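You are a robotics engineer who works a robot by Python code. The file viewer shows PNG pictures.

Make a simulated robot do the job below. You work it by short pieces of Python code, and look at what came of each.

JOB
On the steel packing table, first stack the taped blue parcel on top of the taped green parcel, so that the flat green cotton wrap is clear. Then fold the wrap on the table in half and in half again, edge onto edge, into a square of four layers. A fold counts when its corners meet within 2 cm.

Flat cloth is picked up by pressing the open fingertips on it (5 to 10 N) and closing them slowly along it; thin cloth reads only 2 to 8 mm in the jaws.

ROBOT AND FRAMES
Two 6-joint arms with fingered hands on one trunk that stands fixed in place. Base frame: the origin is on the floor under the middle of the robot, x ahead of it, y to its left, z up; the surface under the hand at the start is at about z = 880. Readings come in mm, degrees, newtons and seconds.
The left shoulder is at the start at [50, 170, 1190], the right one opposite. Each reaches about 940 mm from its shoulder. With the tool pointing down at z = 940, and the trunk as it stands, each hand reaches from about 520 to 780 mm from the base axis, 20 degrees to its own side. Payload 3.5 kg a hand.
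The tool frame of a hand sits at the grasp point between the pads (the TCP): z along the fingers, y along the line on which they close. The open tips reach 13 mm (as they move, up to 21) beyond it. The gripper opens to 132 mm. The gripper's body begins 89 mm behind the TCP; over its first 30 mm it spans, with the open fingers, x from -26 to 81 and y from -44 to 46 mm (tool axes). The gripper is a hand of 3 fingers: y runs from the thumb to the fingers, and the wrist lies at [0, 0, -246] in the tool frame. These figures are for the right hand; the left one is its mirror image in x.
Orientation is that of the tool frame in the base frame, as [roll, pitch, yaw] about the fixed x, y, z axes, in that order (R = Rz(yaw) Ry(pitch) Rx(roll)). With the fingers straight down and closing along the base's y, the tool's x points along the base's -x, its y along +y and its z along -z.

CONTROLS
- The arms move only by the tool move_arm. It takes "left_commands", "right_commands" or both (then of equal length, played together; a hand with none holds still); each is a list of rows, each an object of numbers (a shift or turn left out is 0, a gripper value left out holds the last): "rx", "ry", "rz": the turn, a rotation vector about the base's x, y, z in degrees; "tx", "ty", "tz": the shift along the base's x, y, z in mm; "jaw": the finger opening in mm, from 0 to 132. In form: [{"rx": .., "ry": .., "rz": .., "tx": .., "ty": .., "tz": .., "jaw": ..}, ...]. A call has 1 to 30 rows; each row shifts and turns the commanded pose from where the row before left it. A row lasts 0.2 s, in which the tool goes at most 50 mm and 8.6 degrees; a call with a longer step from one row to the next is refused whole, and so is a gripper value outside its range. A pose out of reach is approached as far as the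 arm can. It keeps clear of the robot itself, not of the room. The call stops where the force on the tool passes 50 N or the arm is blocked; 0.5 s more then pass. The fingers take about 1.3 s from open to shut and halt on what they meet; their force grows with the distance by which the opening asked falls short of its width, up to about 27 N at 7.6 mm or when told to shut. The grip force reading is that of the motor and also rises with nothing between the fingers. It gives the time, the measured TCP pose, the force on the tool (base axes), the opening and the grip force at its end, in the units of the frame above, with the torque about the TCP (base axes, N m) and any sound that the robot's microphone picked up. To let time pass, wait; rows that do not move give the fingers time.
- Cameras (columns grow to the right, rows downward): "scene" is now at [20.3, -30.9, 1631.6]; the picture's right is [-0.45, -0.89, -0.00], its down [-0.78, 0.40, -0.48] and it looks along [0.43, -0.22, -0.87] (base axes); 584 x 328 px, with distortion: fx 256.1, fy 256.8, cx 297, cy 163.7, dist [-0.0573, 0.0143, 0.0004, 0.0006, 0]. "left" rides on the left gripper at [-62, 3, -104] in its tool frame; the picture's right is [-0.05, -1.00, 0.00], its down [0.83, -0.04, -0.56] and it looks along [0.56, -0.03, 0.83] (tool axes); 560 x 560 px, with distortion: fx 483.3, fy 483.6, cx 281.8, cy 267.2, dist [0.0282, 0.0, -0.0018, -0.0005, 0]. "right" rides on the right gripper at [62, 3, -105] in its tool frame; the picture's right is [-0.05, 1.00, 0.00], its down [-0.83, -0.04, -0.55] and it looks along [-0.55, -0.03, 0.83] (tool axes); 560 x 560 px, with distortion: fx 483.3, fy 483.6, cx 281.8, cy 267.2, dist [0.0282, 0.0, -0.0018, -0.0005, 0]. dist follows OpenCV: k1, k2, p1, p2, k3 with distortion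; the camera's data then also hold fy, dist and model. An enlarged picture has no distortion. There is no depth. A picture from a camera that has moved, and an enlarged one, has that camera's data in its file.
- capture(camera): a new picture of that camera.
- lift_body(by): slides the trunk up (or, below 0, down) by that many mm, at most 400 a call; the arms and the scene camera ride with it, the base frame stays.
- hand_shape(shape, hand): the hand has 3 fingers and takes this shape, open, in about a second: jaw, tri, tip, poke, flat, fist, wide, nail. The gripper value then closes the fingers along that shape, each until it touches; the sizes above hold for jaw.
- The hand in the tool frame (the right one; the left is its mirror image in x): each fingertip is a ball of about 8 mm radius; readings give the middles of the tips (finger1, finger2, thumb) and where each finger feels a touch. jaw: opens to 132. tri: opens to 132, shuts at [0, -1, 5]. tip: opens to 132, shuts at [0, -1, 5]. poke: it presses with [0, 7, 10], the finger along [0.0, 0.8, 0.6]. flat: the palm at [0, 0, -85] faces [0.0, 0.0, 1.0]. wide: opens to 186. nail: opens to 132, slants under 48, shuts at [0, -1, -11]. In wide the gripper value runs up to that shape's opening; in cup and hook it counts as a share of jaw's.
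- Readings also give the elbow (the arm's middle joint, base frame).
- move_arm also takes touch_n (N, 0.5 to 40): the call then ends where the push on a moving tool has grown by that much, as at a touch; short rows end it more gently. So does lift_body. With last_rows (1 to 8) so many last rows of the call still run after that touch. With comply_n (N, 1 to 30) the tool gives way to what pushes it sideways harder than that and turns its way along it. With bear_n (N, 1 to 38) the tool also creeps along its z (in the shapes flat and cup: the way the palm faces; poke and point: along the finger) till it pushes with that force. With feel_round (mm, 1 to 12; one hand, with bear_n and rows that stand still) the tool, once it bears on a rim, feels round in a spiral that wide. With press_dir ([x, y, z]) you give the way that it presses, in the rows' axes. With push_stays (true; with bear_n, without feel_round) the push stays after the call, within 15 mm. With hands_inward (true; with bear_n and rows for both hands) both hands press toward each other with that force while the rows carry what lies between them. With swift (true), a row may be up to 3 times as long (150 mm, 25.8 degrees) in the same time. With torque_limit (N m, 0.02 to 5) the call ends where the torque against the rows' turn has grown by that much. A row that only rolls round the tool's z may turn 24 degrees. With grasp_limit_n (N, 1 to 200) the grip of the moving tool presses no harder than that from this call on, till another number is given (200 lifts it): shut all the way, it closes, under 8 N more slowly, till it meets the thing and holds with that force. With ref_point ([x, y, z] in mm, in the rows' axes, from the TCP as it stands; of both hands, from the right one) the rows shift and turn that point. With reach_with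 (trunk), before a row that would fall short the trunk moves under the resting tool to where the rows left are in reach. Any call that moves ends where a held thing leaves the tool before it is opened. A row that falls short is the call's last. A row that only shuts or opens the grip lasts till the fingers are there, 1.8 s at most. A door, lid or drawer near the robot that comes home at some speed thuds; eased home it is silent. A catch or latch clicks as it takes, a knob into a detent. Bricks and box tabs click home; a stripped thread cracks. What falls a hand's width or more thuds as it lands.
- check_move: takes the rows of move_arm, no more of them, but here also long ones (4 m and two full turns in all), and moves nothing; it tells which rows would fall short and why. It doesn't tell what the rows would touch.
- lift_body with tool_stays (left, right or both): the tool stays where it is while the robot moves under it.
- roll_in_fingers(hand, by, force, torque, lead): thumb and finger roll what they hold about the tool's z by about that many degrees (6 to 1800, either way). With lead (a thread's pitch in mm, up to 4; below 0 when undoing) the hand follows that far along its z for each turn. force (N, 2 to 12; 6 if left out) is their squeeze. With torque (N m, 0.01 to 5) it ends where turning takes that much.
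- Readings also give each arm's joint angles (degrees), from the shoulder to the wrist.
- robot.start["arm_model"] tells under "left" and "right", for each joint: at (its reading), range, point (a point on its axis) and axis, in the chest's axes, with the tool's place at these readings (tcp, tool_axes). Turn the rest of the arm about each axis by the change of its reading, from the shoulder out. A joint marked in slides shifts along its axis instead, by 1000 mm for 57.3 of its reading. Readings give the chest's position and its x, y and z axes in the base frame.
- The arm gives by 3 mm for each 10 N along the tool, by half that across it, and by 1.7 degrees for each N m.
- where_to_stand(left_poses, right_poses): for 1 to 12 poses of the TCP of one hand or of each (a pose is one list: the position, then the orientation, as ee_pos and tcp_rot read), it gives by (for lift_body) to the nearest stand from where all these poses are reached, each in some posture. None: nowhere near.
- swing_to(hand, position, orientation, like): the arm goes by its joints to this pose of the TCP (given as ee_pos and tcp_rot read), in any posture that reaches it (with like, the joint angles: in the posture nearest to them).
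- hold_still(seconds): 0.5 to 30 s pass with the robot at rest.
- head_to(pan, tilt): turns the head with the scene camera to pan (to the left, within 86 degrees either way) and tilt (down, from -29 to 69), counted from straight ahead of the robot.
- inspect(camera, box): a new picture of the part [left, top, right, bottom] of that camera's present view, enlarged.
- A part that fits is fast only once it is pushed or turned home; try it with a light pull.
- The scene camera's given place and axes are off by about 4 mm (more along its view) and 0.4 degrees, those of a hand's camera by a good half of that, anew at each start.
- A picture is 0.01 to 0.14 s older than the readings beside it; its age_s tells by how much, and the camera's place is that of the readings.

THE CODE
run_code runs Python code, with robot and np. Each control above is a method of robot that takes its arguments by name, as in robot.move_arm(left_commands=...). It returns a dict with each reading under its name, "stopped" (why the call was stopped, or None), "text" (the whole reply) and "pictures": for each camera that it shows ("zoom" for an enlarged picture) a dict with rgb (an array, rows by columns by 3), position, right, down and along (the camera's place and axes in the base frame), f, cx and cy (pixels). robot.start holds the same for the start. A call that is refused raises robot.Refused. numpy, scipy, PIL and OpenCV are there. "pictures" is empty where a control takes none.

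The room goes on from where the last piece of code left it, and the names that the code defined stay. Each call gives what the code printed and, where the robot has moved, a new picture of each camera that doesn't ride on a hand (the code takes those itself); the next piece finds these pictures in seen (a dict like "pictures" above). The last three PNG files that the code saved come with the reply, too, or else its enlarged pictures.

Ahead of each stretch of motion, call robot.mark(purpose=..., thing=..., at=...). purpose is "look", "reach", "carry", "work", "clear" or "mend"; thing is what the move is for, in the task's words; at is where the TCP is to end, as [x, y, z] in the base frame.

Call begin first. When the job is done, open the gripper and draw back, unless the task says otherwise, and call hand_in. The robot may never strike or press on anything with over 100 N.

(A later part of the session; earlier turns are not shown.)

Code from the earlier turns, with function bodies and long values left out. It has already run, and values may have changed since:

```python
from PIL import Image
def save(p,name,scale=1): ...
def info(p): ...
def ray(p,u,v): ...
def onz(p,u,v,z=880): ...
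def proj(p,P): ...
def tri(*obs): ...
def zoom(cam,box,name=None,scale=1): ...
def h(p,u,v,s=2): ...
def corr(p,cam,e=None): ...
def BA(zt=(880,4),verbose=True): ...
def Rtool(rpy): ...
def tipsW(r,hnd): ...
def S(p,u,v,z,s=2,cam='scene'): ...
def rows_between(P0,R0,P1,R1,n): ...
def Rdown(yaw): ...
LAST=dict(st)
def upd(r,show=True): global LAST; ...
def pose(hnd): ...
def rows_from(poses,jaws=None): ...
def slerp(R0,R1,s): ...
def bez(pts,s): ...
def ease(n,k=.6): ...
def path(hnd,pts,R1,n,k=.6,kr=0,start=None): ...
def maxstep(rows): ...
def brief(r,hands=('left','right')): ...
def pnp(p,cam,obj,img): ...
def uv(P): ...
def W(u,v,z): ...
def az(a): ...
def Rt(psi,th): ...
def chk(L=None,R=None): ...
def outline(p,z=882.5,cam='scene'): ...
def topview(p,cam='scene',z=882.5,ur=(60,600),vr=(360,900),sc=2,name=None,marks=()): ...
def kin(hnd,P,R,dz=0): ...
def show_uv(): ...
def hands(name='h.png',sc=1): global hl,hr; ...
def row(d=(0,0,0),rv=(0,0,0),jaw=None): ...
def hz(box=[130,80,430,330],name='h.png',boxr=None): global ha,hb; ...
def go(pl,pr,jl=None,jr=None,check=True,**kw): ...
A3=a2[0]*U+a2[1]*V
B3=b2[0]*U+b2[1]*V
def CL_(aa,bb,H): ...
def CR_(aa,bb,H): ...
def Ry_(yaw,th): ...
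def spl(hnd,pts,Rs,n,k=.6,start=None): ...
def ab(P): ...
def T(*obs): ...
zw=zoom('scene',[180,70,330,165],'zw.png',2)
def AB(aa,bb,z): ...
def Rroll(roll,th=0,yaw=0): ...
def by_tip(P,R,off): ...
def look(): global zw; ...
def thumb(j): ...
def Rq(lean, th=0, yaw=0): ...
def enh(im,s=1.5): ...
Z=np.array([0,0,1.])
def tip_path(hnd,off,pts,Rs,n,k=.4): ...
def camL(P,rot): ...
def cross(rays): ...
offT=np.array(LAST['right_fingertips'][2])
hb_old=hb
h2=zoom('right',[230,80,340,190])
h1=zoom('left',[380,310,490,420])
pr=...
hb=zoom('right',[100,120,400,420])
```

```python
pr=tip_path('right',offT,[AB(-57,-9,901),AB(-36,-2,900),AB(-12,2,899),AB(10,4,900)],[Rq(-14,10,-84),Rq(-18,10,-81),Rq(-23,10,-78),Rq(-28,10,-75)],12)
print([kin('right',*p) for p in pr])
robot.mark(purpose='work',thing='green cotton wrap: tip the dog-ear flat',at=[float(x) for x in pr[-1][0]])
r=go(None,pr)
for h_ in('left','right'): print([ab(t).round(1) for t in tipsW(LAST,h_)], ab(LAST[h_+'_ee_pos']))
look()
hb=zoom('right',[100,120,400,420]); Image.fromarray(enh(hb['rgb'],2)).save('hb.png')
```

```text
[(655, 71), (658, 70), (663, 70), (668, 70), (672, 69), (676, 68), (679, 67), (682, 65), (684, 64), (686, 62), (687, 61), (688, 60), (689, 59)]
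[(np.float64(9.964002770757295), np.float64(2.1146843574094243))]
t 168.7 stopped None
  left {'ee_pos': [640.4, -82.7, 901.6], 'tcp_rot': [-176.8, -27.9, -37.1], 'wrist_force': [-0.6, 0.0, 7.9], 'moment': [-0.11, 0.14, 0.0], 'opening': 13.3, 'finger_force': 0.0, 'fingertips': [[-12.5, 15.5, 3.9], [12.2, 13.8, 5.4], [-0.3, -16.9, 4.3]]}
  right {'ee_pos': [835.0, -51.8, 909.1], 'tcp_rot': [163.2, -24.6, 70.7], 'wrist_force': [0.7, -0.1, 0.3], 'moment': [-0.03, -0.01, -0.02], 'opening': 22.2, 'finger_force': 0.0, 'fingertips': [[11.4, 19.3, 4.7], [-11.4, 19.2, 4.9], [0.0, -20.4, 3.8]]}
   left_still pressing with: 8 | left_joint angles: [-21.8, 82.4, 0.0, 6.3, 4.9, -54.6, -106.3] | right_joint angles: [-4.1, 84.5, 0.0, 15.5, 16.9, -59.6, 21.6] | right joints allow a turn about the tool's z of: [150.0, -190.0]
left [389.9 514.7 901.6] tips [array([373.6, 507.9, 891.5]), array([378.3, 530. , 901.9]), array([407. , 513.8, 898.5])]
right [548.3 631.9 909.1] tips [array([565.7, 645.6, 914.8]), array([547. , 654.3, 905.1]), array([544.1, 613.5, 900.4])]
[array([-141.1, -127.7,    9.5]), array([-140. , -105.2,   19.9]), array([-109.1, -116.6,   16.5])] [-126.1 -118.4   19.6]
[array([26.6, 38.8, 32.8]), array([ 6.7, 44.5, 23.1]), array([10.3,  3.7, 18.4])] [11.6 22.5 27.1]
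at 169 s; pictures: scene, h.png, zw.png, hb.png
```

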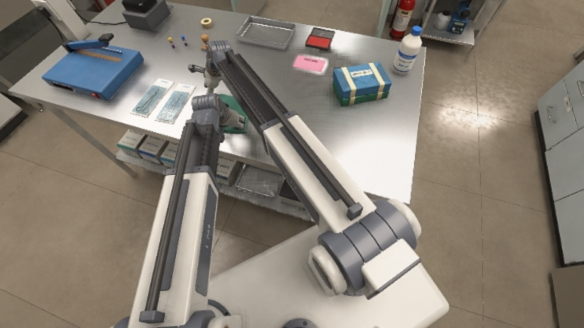

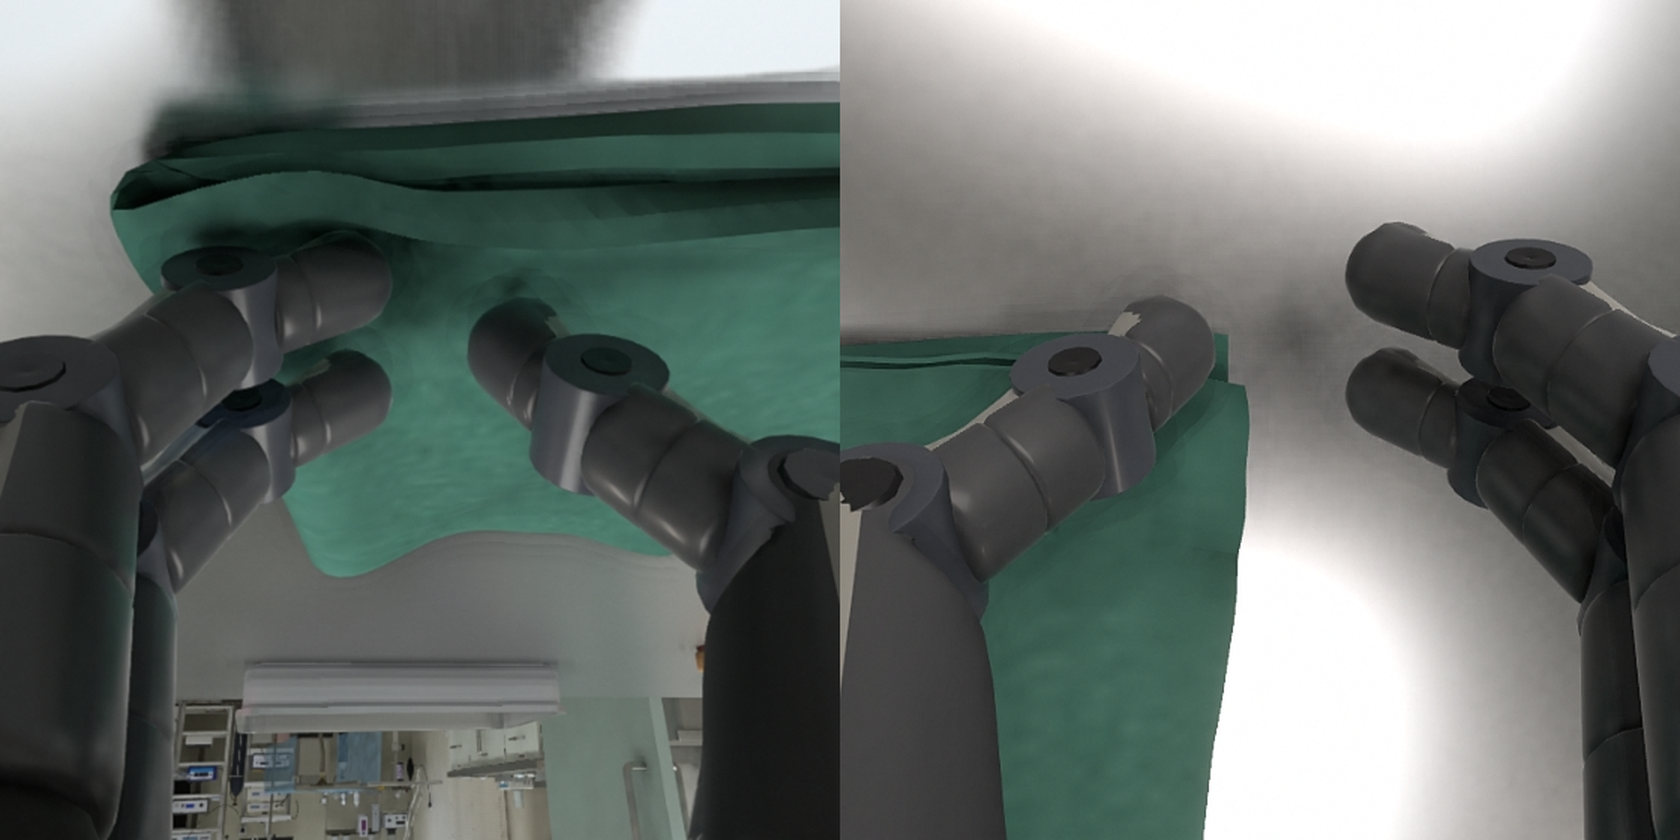

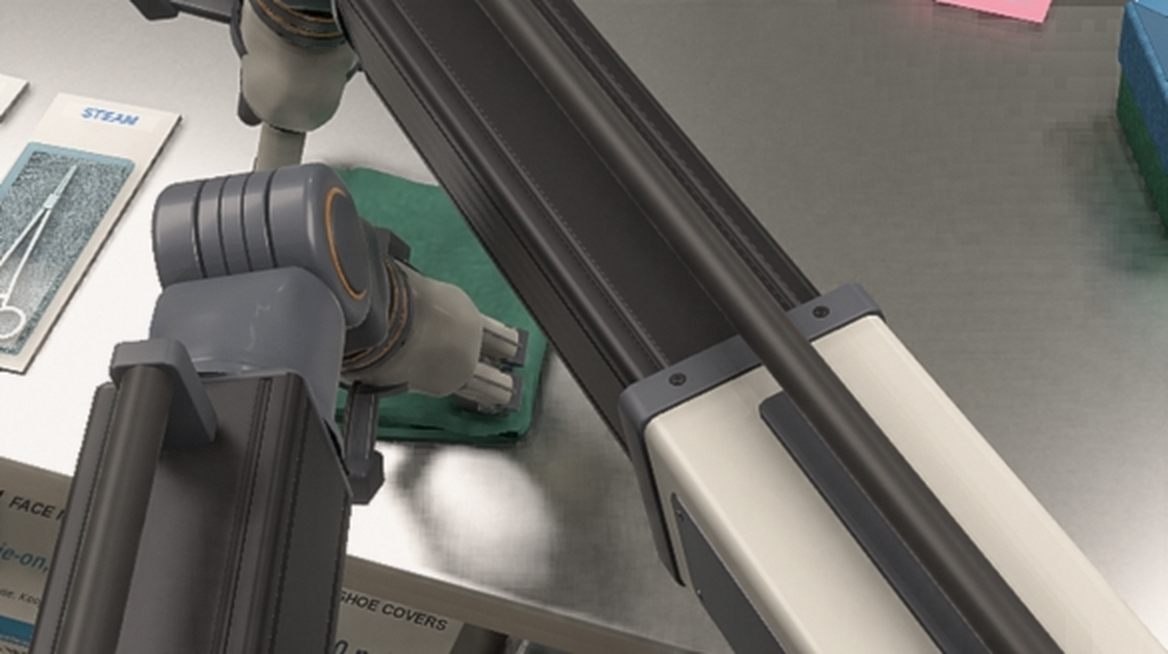

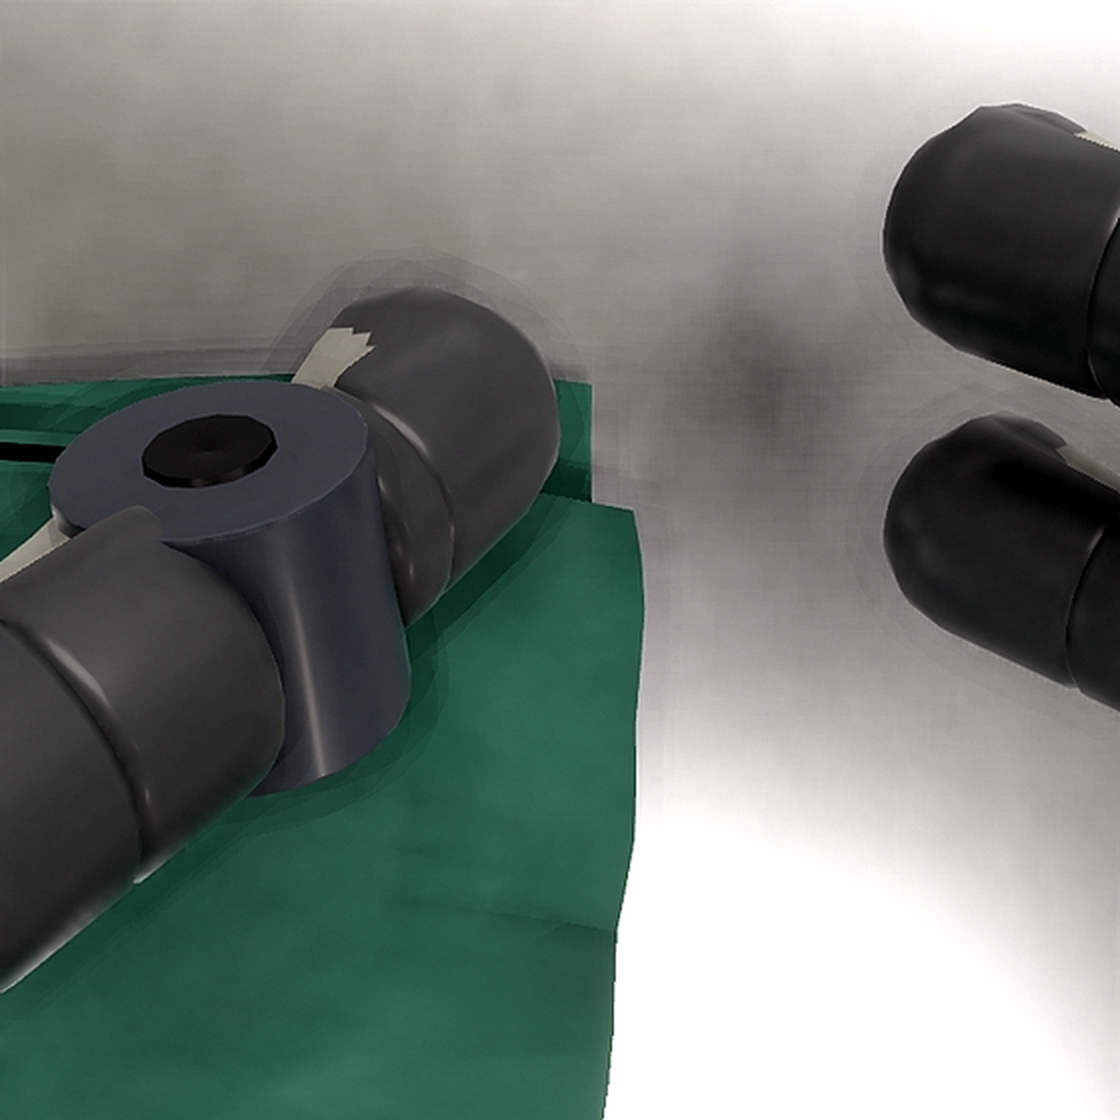

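```python
print('A',ab(S(hb,591,384,884,2,'right')).round(1),'C',[ab(S(hb,633,512,z,2,'right')).round(1) for z in (888,892,896)])
hb_old=hb
pr=path('right',[AB(12,22,930),AB(-22,8,958)],Rq(-18,8,-75),10,k=.4)
pl=spl('left',[AB(-120,-128,935),AB(-50,-160,960),AB(50,-175,962)],[Rq(-2,26,-180),Rq(2,17,-180),Rq(8,8,-180)],10,k=.4)
print([kin('right',*p) for p in pr]); print([kin('left',*p) for p in pl])
robot.mark(purpose='clear',thing='green cotton wrap',at=[float(x) for x in pl[-1][0]])
r=go(pl,pr,[None]*2+[25,40,55,70]+[None]*4,[None]*2+[34,46,58,70]+[None]*4)
for h_ in('left','right'): print([ab(t).round(1) for t in tipsW(LAST,h_)], ab(LAST[h_+'_ee_pos']))
look()
z2=zoom('scene',[200,90,270,135],'z2.png',2)
```

```text
A [15.6 17.8  2. ] C [array([ 6.1, 21.4,  6. ]), array([ 6.5, 20.5, 10. ]), array([ 6.8, 19.5, 14. ])]
[(690, 60), (692, 61), (694, 62), (695, 63), (695, 64), (694, 66), (693, 67), (690, 68), (688, 70), (686, 71), (684, 72)]
[(532, 55), (530, 55), (529, 57), (528, 59), (530, 62), (537, 68), (551, 73), (572, 79), (595, 83), (619, 86), (638, 89)]
[(np.float64(33.40588312544573), np.float64(3.95008659160321)), (np.float64(8.209173671133554), np.float64(1.0177740645026832))]
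t 171.2 stopped None
  left {'ee_pos': [695.9, 91.8, 959.2], 'tcp_rot': [172.2, -7.9, -34.3], 'wrist_force': [0.3, 0.8, -1.3], 'moment': [0.0, 0.0, 0.02], 'opening': 69.8, 'finger_force': 0.1, 'fingertips': [[-11.8, 43.5, 4.9], [11.6, 43.5, 6.3], [0.3, -44.1, 4.0]]}
  right {'ee_pos': [806.6, -71.6, 957.8], 'tcp_rot': [167.3, -15.4, 70.4], 'wrist_force': [0.9, 0.0, 0.0], 'moment': [0.0, 0.03, 0.02], 'opening': 69.6, 'finger_force': 0.0, 'fingertips': [[11.2, 42.7, 4.8], [-12.4, 42.0, 5.2], [-0.1, -44.4, 3.9]]}
   left_joint angles: [-2.9, 91.2, 0.0, 12.5, 10.7, -88.4, -121.9] | right_joint angles: [-4.7, 90.1, 0.0, 15.1, 8.8, -72.1, 24.6] | left joints allow a turn about the tool's z of: [50.0, -290.0] | right joints allow a turn about the tool's z of: [140.0, -190.0]
left [553.2 432.  959.2] tips [array([508.1, 428.1, 958.6]), array([512. , 451.1, 960.5]), array([596. , 426. , 949.4])]
right [514.3 625.5 957.8] tips [array([540.9, 660.2, 965.3]), array([520.2, 669.2, 958.5]), array([499.6, 585.5, 944.7])]
[array([   4.4, -185.1,   76.6]), array([   4.6, -161.7,   78.5]), array([  91.5, -173.1,   67.4])] [  48.3 -174.    77.2]
[array([-0.2, 49.3, 83.3]), array([-22.2,  54.9,  76.5]), array([-29.1, -31. ,  62.7])] [-21.   10.8  75.8]
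at 171 s; pictures: scene, h.png, zw.png, z2.png
```

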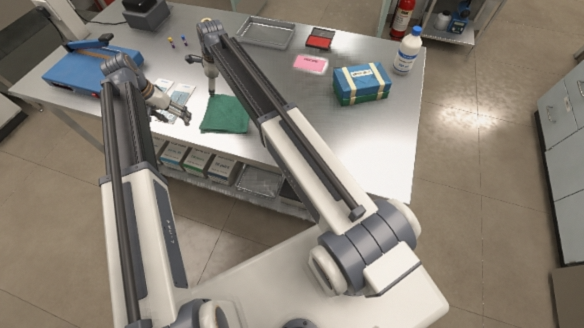

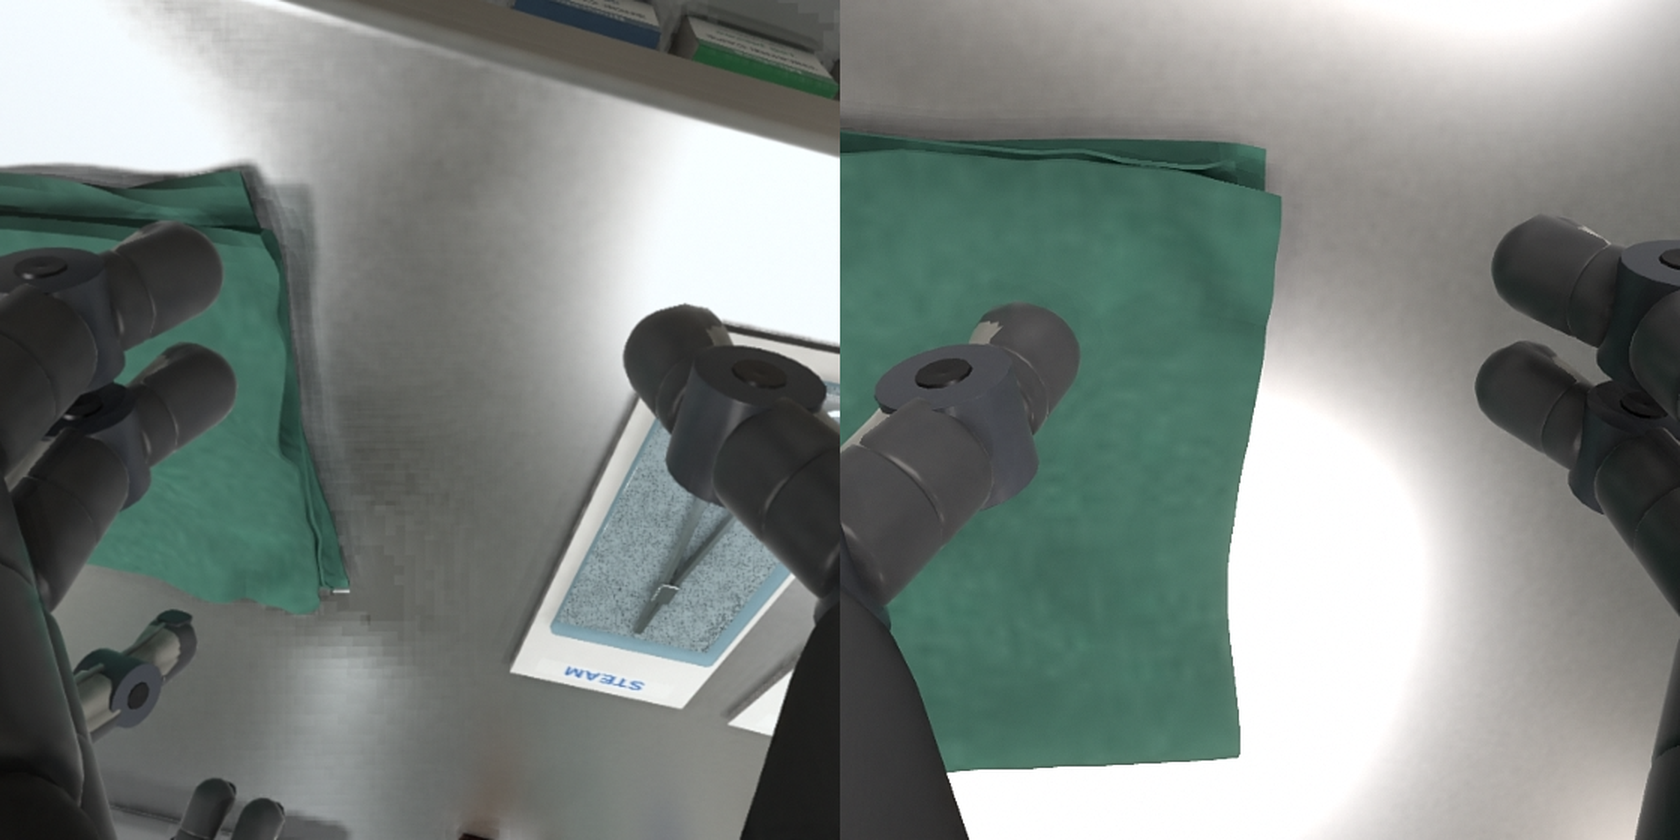

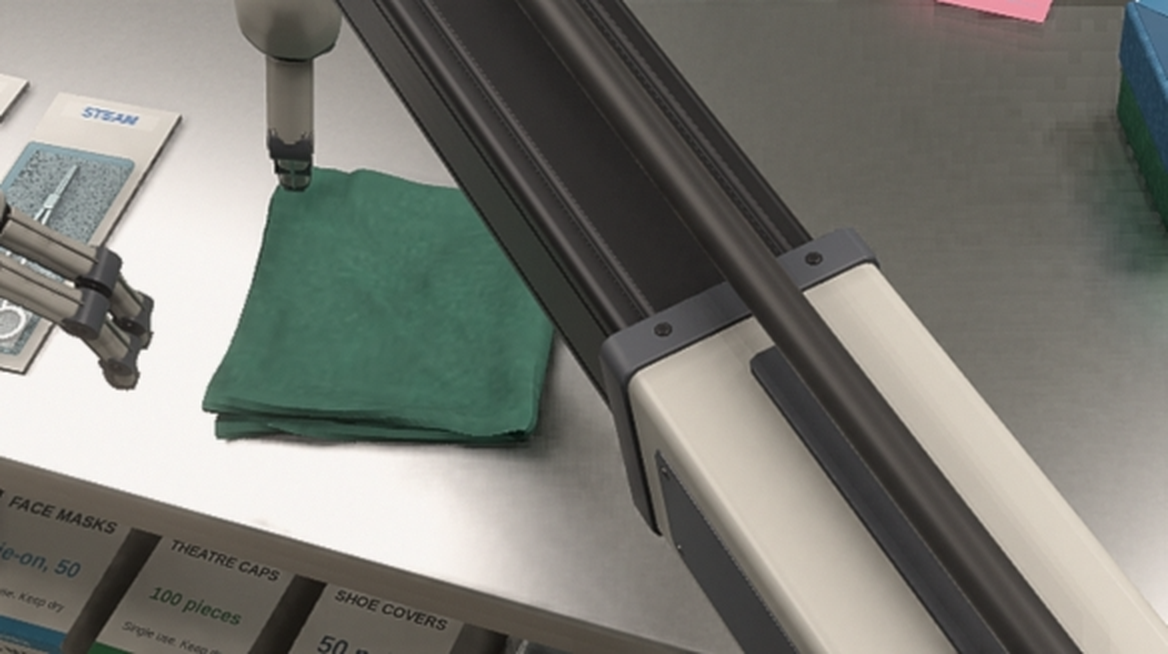

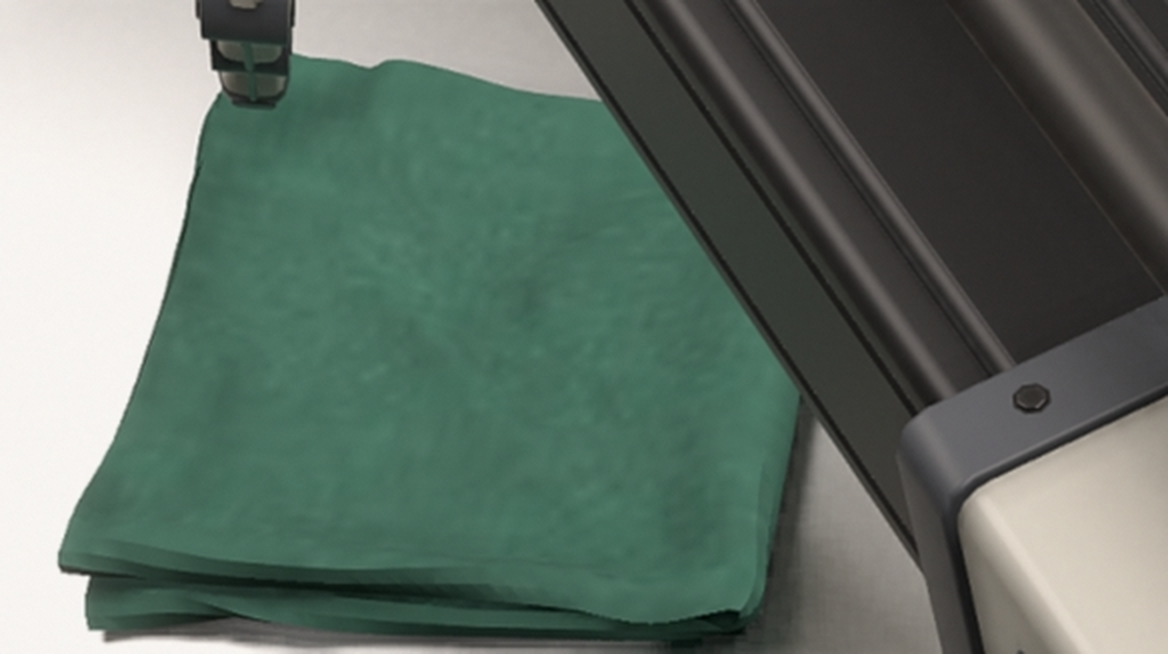

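```python
hN=zoom('left',[130,90,230,190]); hF=zoom('left',[170,340,260,430]); hR=zoom('right',[220,70,320,170]); zN=zoom('scene',[200,116,222,130])
Image.fromarray(np.hstack([enh(hF['rgb']),enh(hR['rgb'])])).save('far.png')
Image.fromarray(enh(hN['rgb'])).save('near.png'); save(zN,'zN.png',2)
```

```text
at 171 s; pictures: far.png, near.png, zN.png
```

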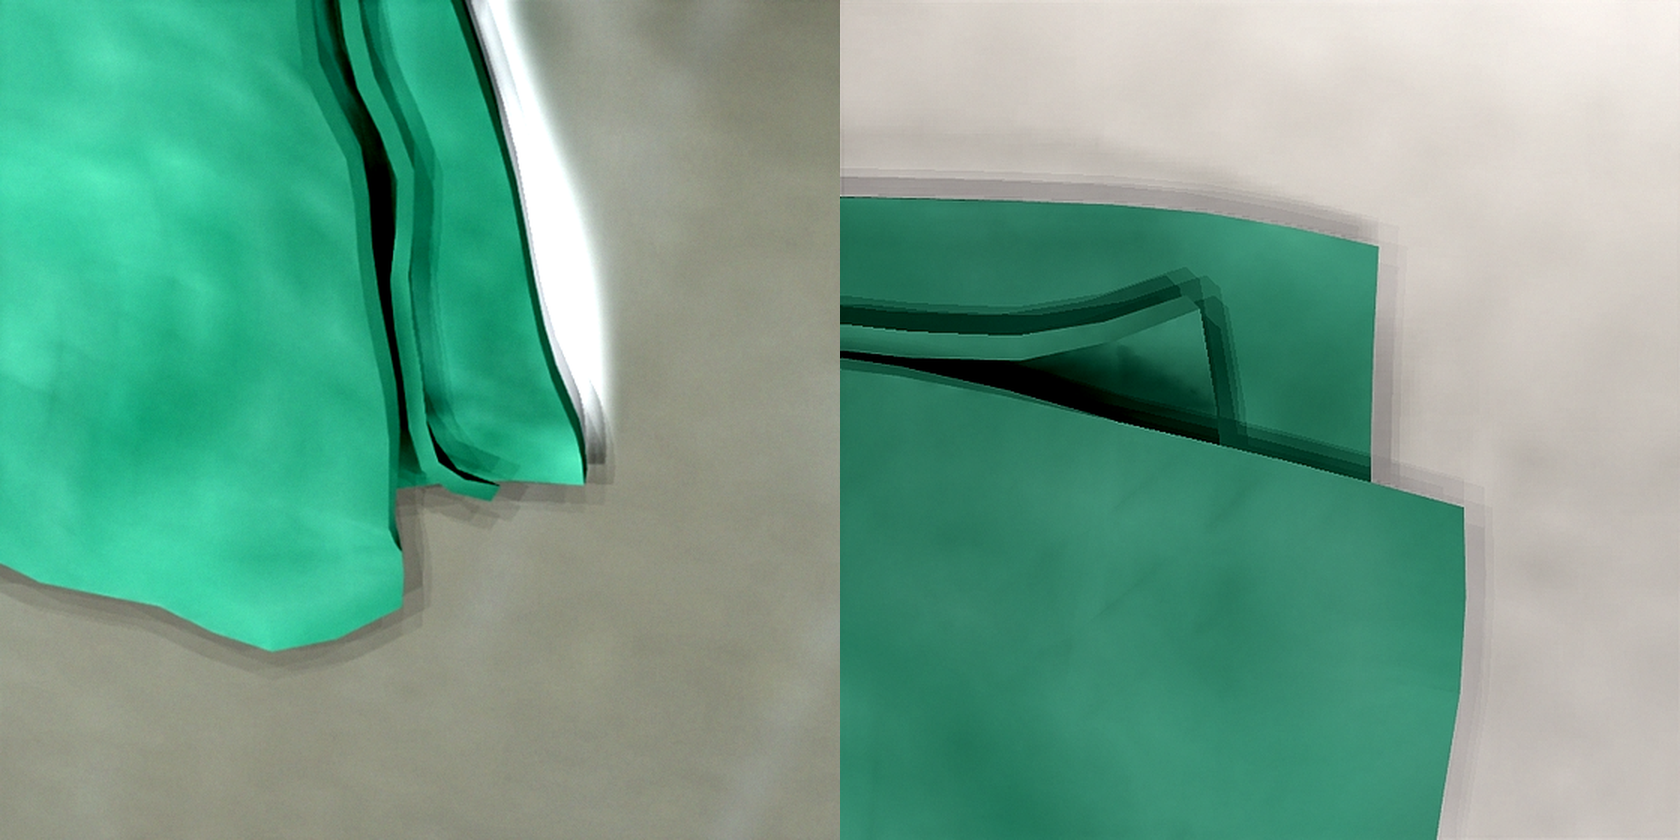

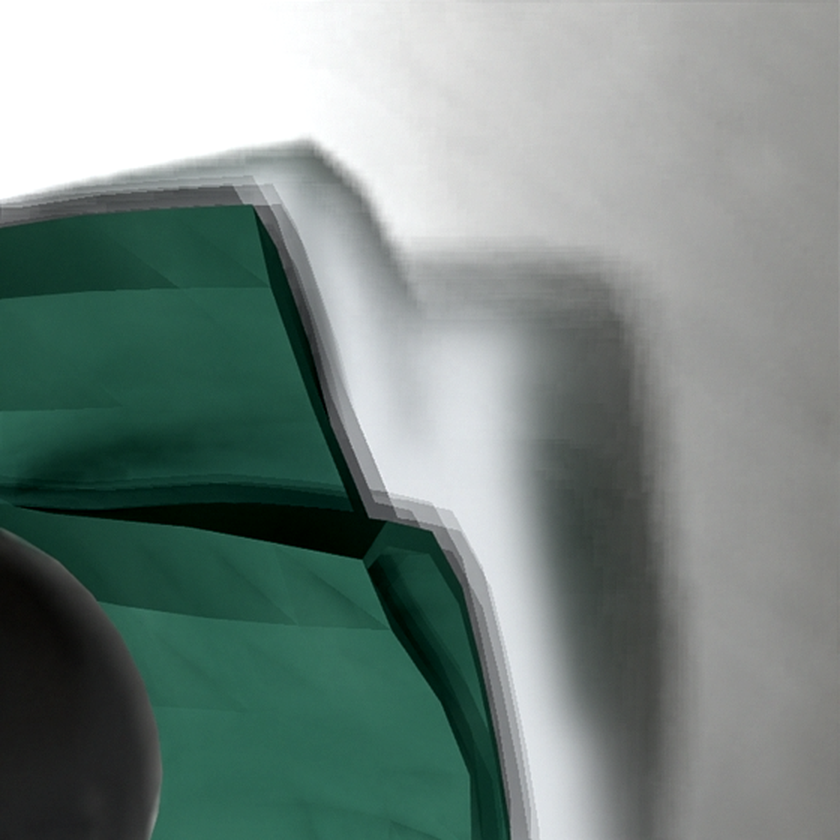

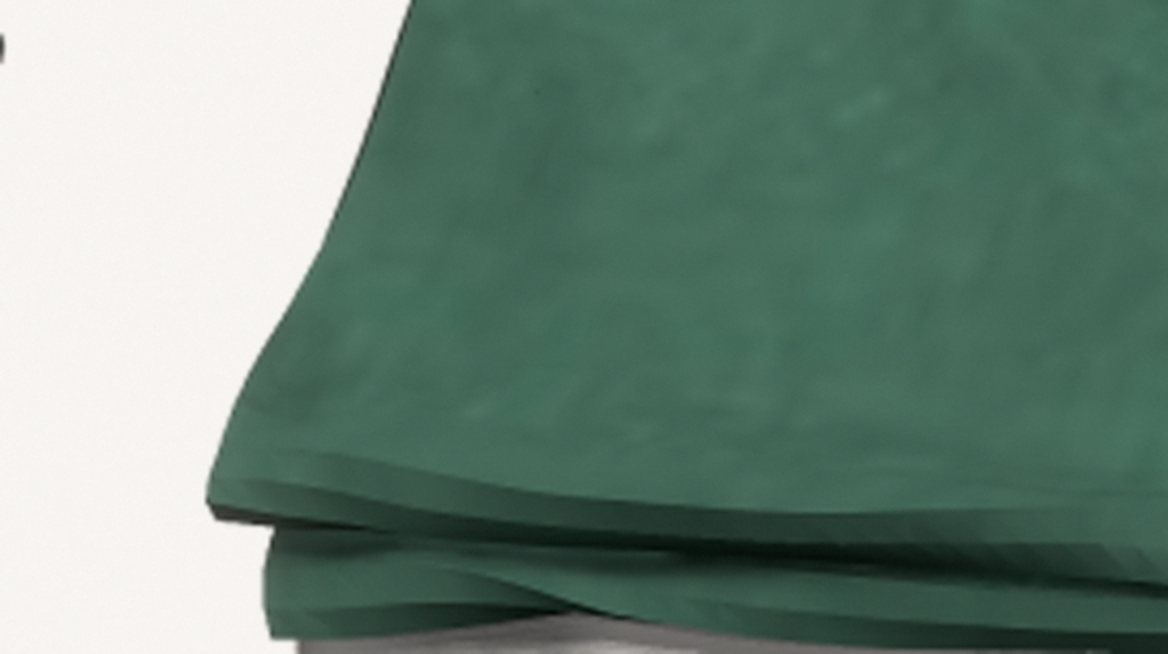

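```python
A_=T(('left',hF,584,485,1.5),('right',hR,1378-840,247,1.5)); T_=T(('left',hF,495,497,1.5),('right',hR,1198-840,305,1.5))
C1=T(('left',hF,403,560,1.5),('right',hR,1464-840,507,1.5)); C2=T(('left',hF,402,606,1.5),('right',hR,1464-840,507,1.5))
print('A',A_,'\nT',T_,'\nC',C1,C2)
print('C two right views',T(('right',hb_old,633,512,2),('right',hR,1464-840,507,1.5)))
print('A two right views',T(('right',hb_old,591,384,2),('right',hR,1378-840,247,1.5)))
print('D?',ab(S(hF,586,463,882,1.5,'left')).round(1), ab(S(hF,580,425,882,1.5,'left')).round(1))
Ks=T(('left',hN,253,206,1.5),('scene',zN,271,638,2)); Ks2=T(('left',hN,266,286,1.5),('scene',zN,265,605,2))
Km=T(('left',hN,364,559,1.5),('scene',zN,207,500,2)); Km2=T(('left',hN,387,521,1.5),('scene',zN,216,519,2))
print('static crease',Ks,Ks2,'\nmoved crease',Km,Km2)
print([ab(S(hN,430,532,z,1.5,'left')).round(1) for z in (884,888,892)])
im=topview(z2,z=888,ur=(320,590),vr=(420,700),sc=3,name='tv.png')
```

```text
A (array([13.7, 17.9, -2.1]), [1.1, 1.1]) 
T (array([9.5, 9. , 5.7]), [1.0, 1.0]) 
C (array([ 2.6, 22.6,  3. ]), [1.5, 1.5]) (array([ 3. , 21.9,  6.8]), [1.0, 1.0])
C two right views (array([  4.2,  26.8, -15.8]), [0.4, 0.4])
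A two right views (array([ 15.4,  20.3, -11.5]), [0.2, 0.2])
D? [13.4 11.7  0. ] [13.1  7.4  0. ]
static crease (array([ -11.3, -167.3,    1.7]), [0.5, 0.5]) (array([ -10.3, -164.4,    4. ]), [0.3, 0.3]) 
moved crease (array([  -3.6, -156.4,   13.3]), [0.3, 0.3]) (array([  -3.5, -156.6,    9.8]), [0.3, 0.3])
[array([  -4.4, -151.4,    2. ]), array([  -3. , -153.7,    6. ]), array([  -1.6, -156. ,   10. ])]
at 171 s; pictures: tv.png
```

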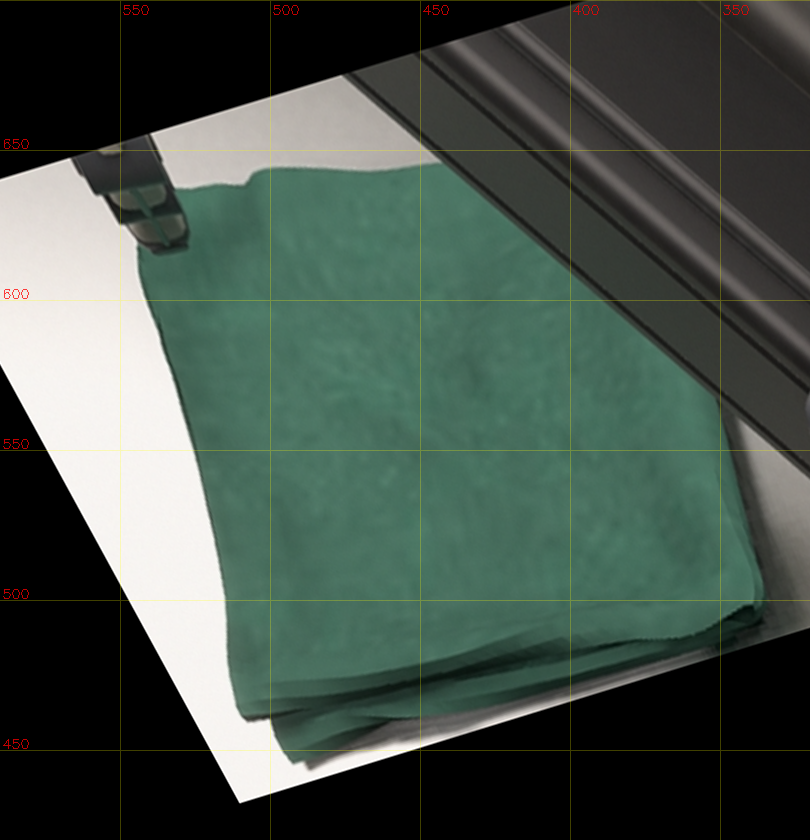

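```python
offL=np.array([0,26.3,5.3]); RL=Rq(-7,0,-180)
wps=[by_tip(AB(-8,-140,935),Rq(0,4,-180),[0,34,5.3]),by_tip(AB(-19,-116,901),RL,offL)]
pl=spl('left',[w[0] for w in wps],[w[1] for w in wps],8,k=.5)
print([kin('left',*p) for p in pl])
robot.mark(purpose='work',thing='green cotton wrap: draw the top layer onto the lower corners',at=[float(x) for x in by_tip(AB(-20,-124,895),RL,offL)[0]])
r=go(pl,None,[60,50,42,36]+[None]*4)
if r:
    dd=-A3*.2-B3*2.0
    r=brief(robot.move_arm(left_commands=[row(-Z*3),row(-Z*2),row(),row(),row()]+[row(dd)]*4,bear_n=3,press_dir=[0,0,-1]),('left',))
for h_ in('left',): print([ab(t).round(1) for t in tipsW(LAST,h_)], ab(LAST[h_+'_ee_pos']))
look()
hR=zoom('right',[220,70,320,170]); hF=zoom('left',[140,440,260,560])
Image.fromarray(np.hstack([enh(hF['rgb']),enh(hR['rgb'])])).save('far.png')
```

```text
[(638, 88), (640, 88), (644, 87), (649, 87), (655, 86), (661, 85), (666, 85), (671, 85), (674, 84)]
[(np.float64(13.525097700965501), np.float64(2.6223519250751))]
t 173.1 stopped None
  left {'ee_pos': [718.1, 26.0, 908.1], 'tcp_rot': [-173.0, 0.1, -35.3], 'wrist_force': [-0.1, -0.2, -0.5], 'moment': [0.01, 0.0, 0.01], 'opening': 35.0, 'finger_force': 0.1, 'fingertips': [[-12.4, 26.7, 6.7], [11.6, 26.4, 4.2], [-0.2, -26.9, 3.7]]}
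  right {'ee_pos': [806.9, -71.7, 957.4], 'tcp_rot': [167.3, -15.5, 70.4], 'wrist_force': [-0.4, 0.4, -0.9], 'moment': [0.01, 0.02, -0.01], 'opening': 69.6, 'finger_force': 0.1, 'fingertips': [[11.2, 42.7, 4.8], [-12.4, 42.0, 5.2], [-0.1, -44.4, 3.9]]}
   left_joint angles: [-14.5, 87.0, 0.0, 14.5, -6.6, -84.6, -110.3] | right_joint angles: [-4.7, 90.1, 0.0, 15.1, 8.9, -72.1, 24.6] | left joints allow a turn about the tool's z of: [60.0, -280.0]
left [521.9 494.  908.1] tips [array([494.5, 485.8, 898.2]), array([498.4, 509.5, 900.7]), array([548.6, 489.4, 907.7])]
right [514.4 625.8 957.4] tips [array([541.1, 660.5, 964.9]), array([520.3, 669.5, 958.1]), array([499.7, 585.8, 944.3])]
t 175.2 stopped None
  left {'ee_pos': [712.6, 29.6, 899.9], 'tcp_rot': [-173.2, 0.0, -35.1], 'wrist_force': [0.5, -0.6, 2.9], 'moment': [-0.05, 0.04, 0.03], 'opening': 36.3, 'finger_force': 0.0, 'fingertips': [[-12.2, 25.6, 5.0], [12.1, 25.1, 5.2], [-0.2, -26.9, 3.7]]}
   left_joint angles: [-14.2, 86.2, 0.0, 14.1, -6.4, -83.8, -110.4] | right_joint angles: [-4.7, 90.1, 0.0, 15.1, 8.9, -72.1, 24.6] | left joints allow a turn about the tool's z of: [60.0, -280.0]
[array([ -17.6, -136.5,    9.9]), array([ -17. , -112.2,    9.8]), array([  34.4, -124.7,   17.4])] [   7.2 -124.4   17.9]
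at 175 s; pictures: scene, h.png, zw.png, far.png
```

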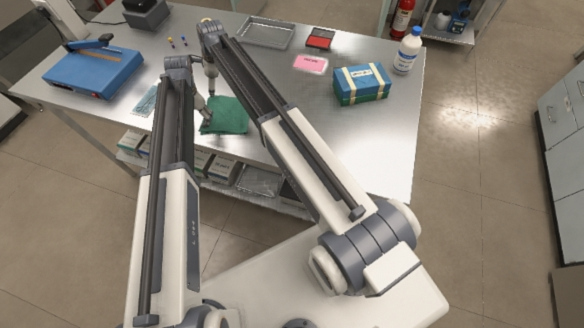

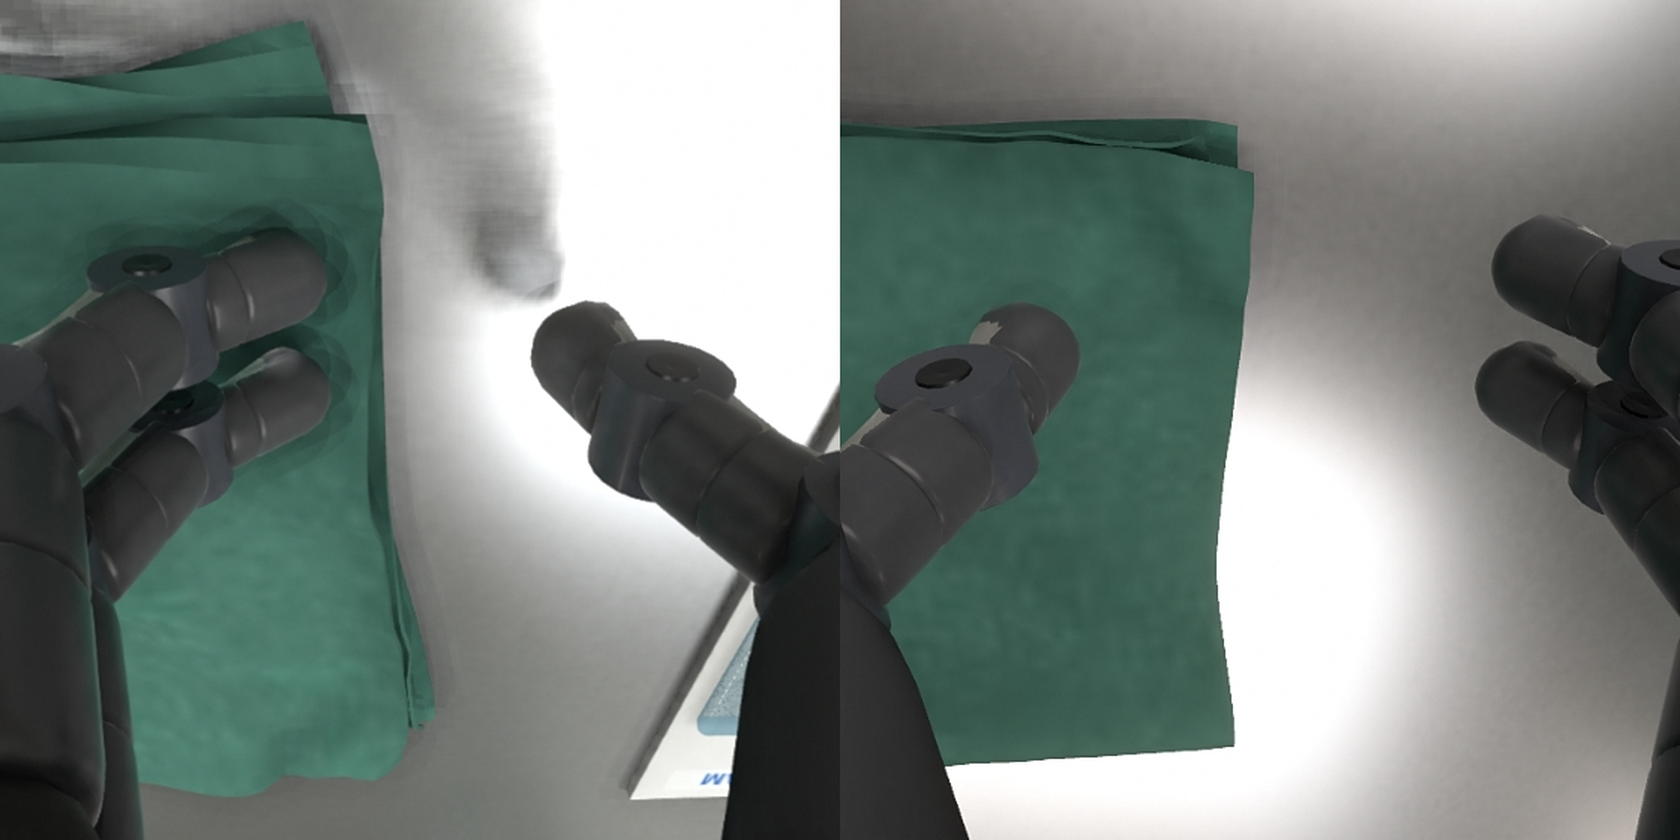

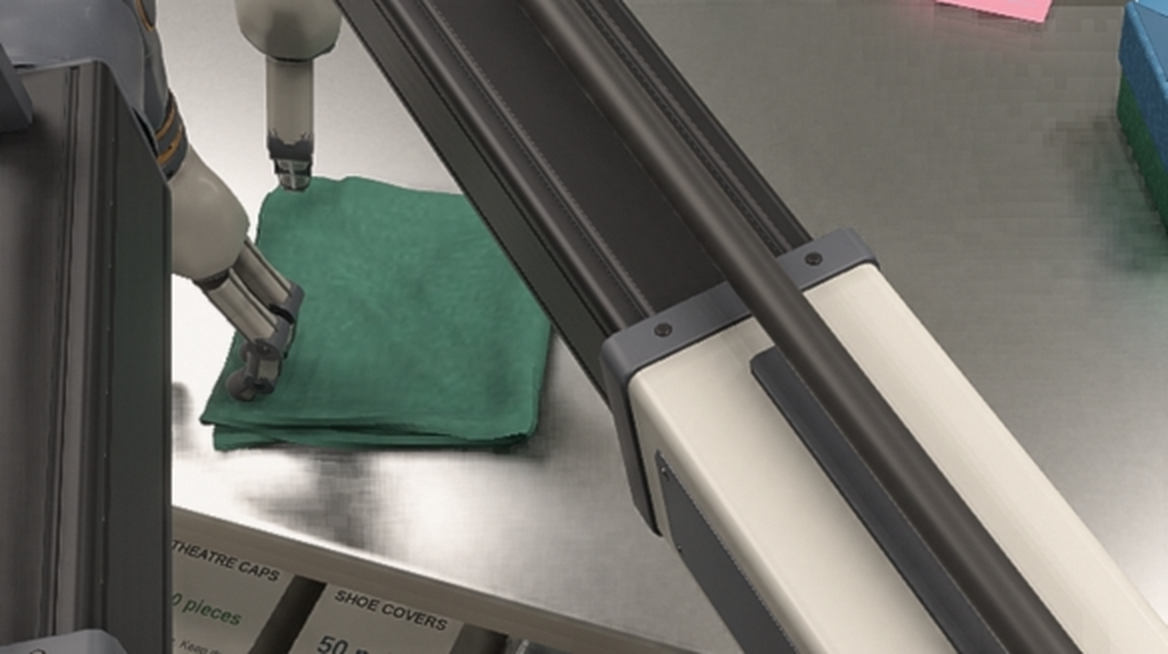

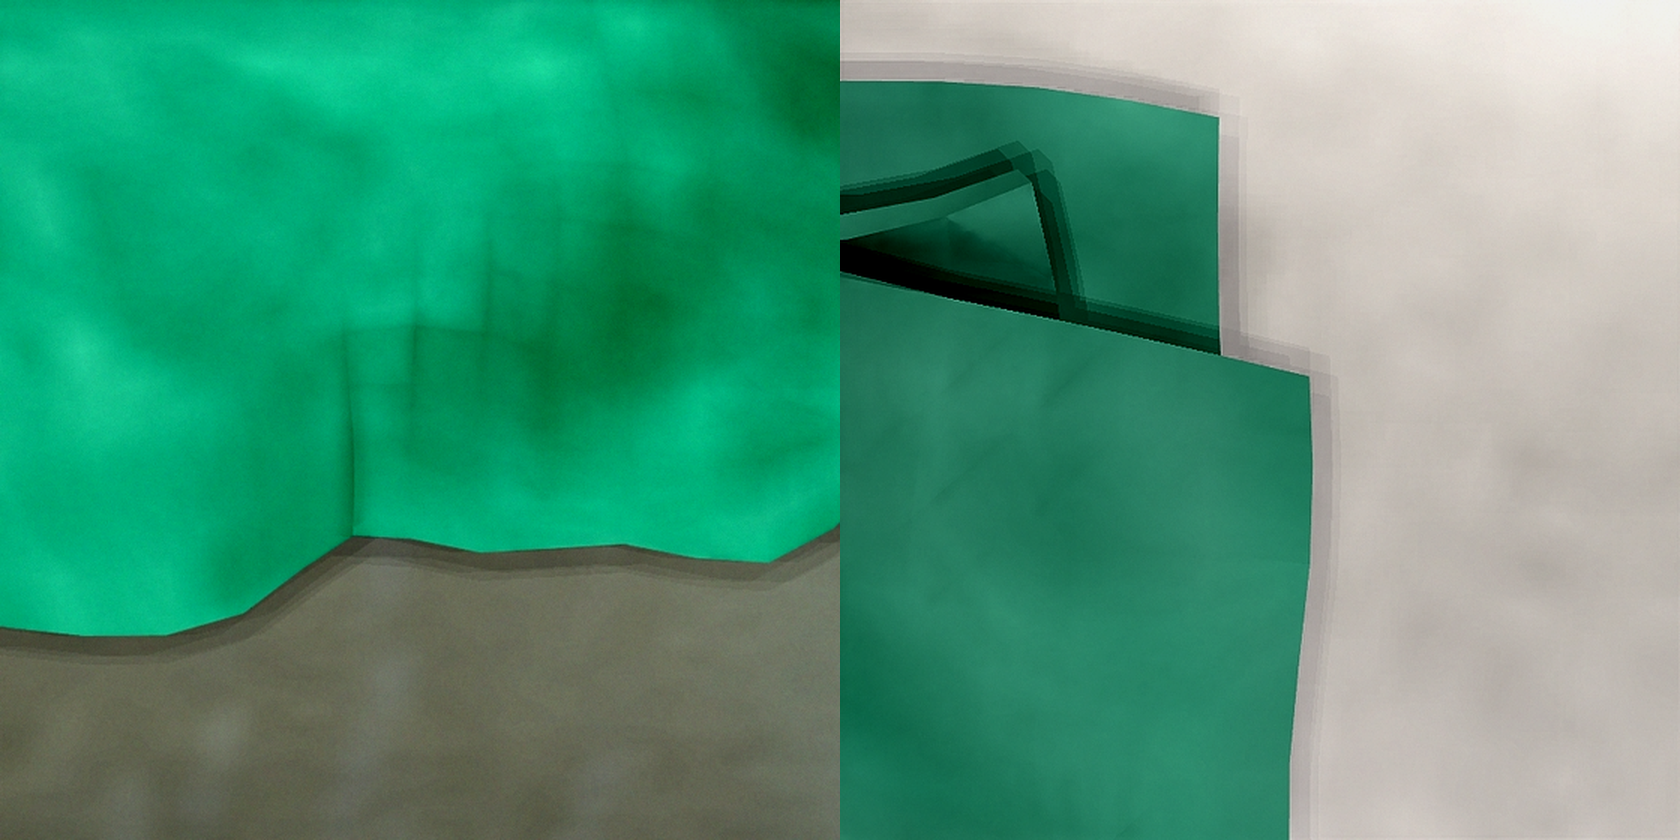

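```python
hN=zoom('left',[160,0,280,120]); zN=zoom('scene',[200,116,222,130]); hF=zoom('left',[220,420,320,520])
Image.fromarray(np.hstack([enh(hN['rgb']),enh(hF['rgb'])])).save('near.png'); save(zN,'zN.png',2)
print(T(('left',hl,303,21,1.5),('scene',zw,215,448,2)))
for nm,(x,y,z) in dict(A=(1219,118,882),T=(1031,180,888),C=(1309,377,887)).items(): print(nm,ab(S(hR,x-840,y,z,1.5,'right')).round(1))
```

```text
(array([ -11.4, -171.7,   -0.2]), [0.0, 0.0])
A [18.7  9.8  0. ]
T [14.3  1.2  6. ]
C [ 8.4 14.7  5. ]
at 175 s; pictures: near.png, zN.png
```

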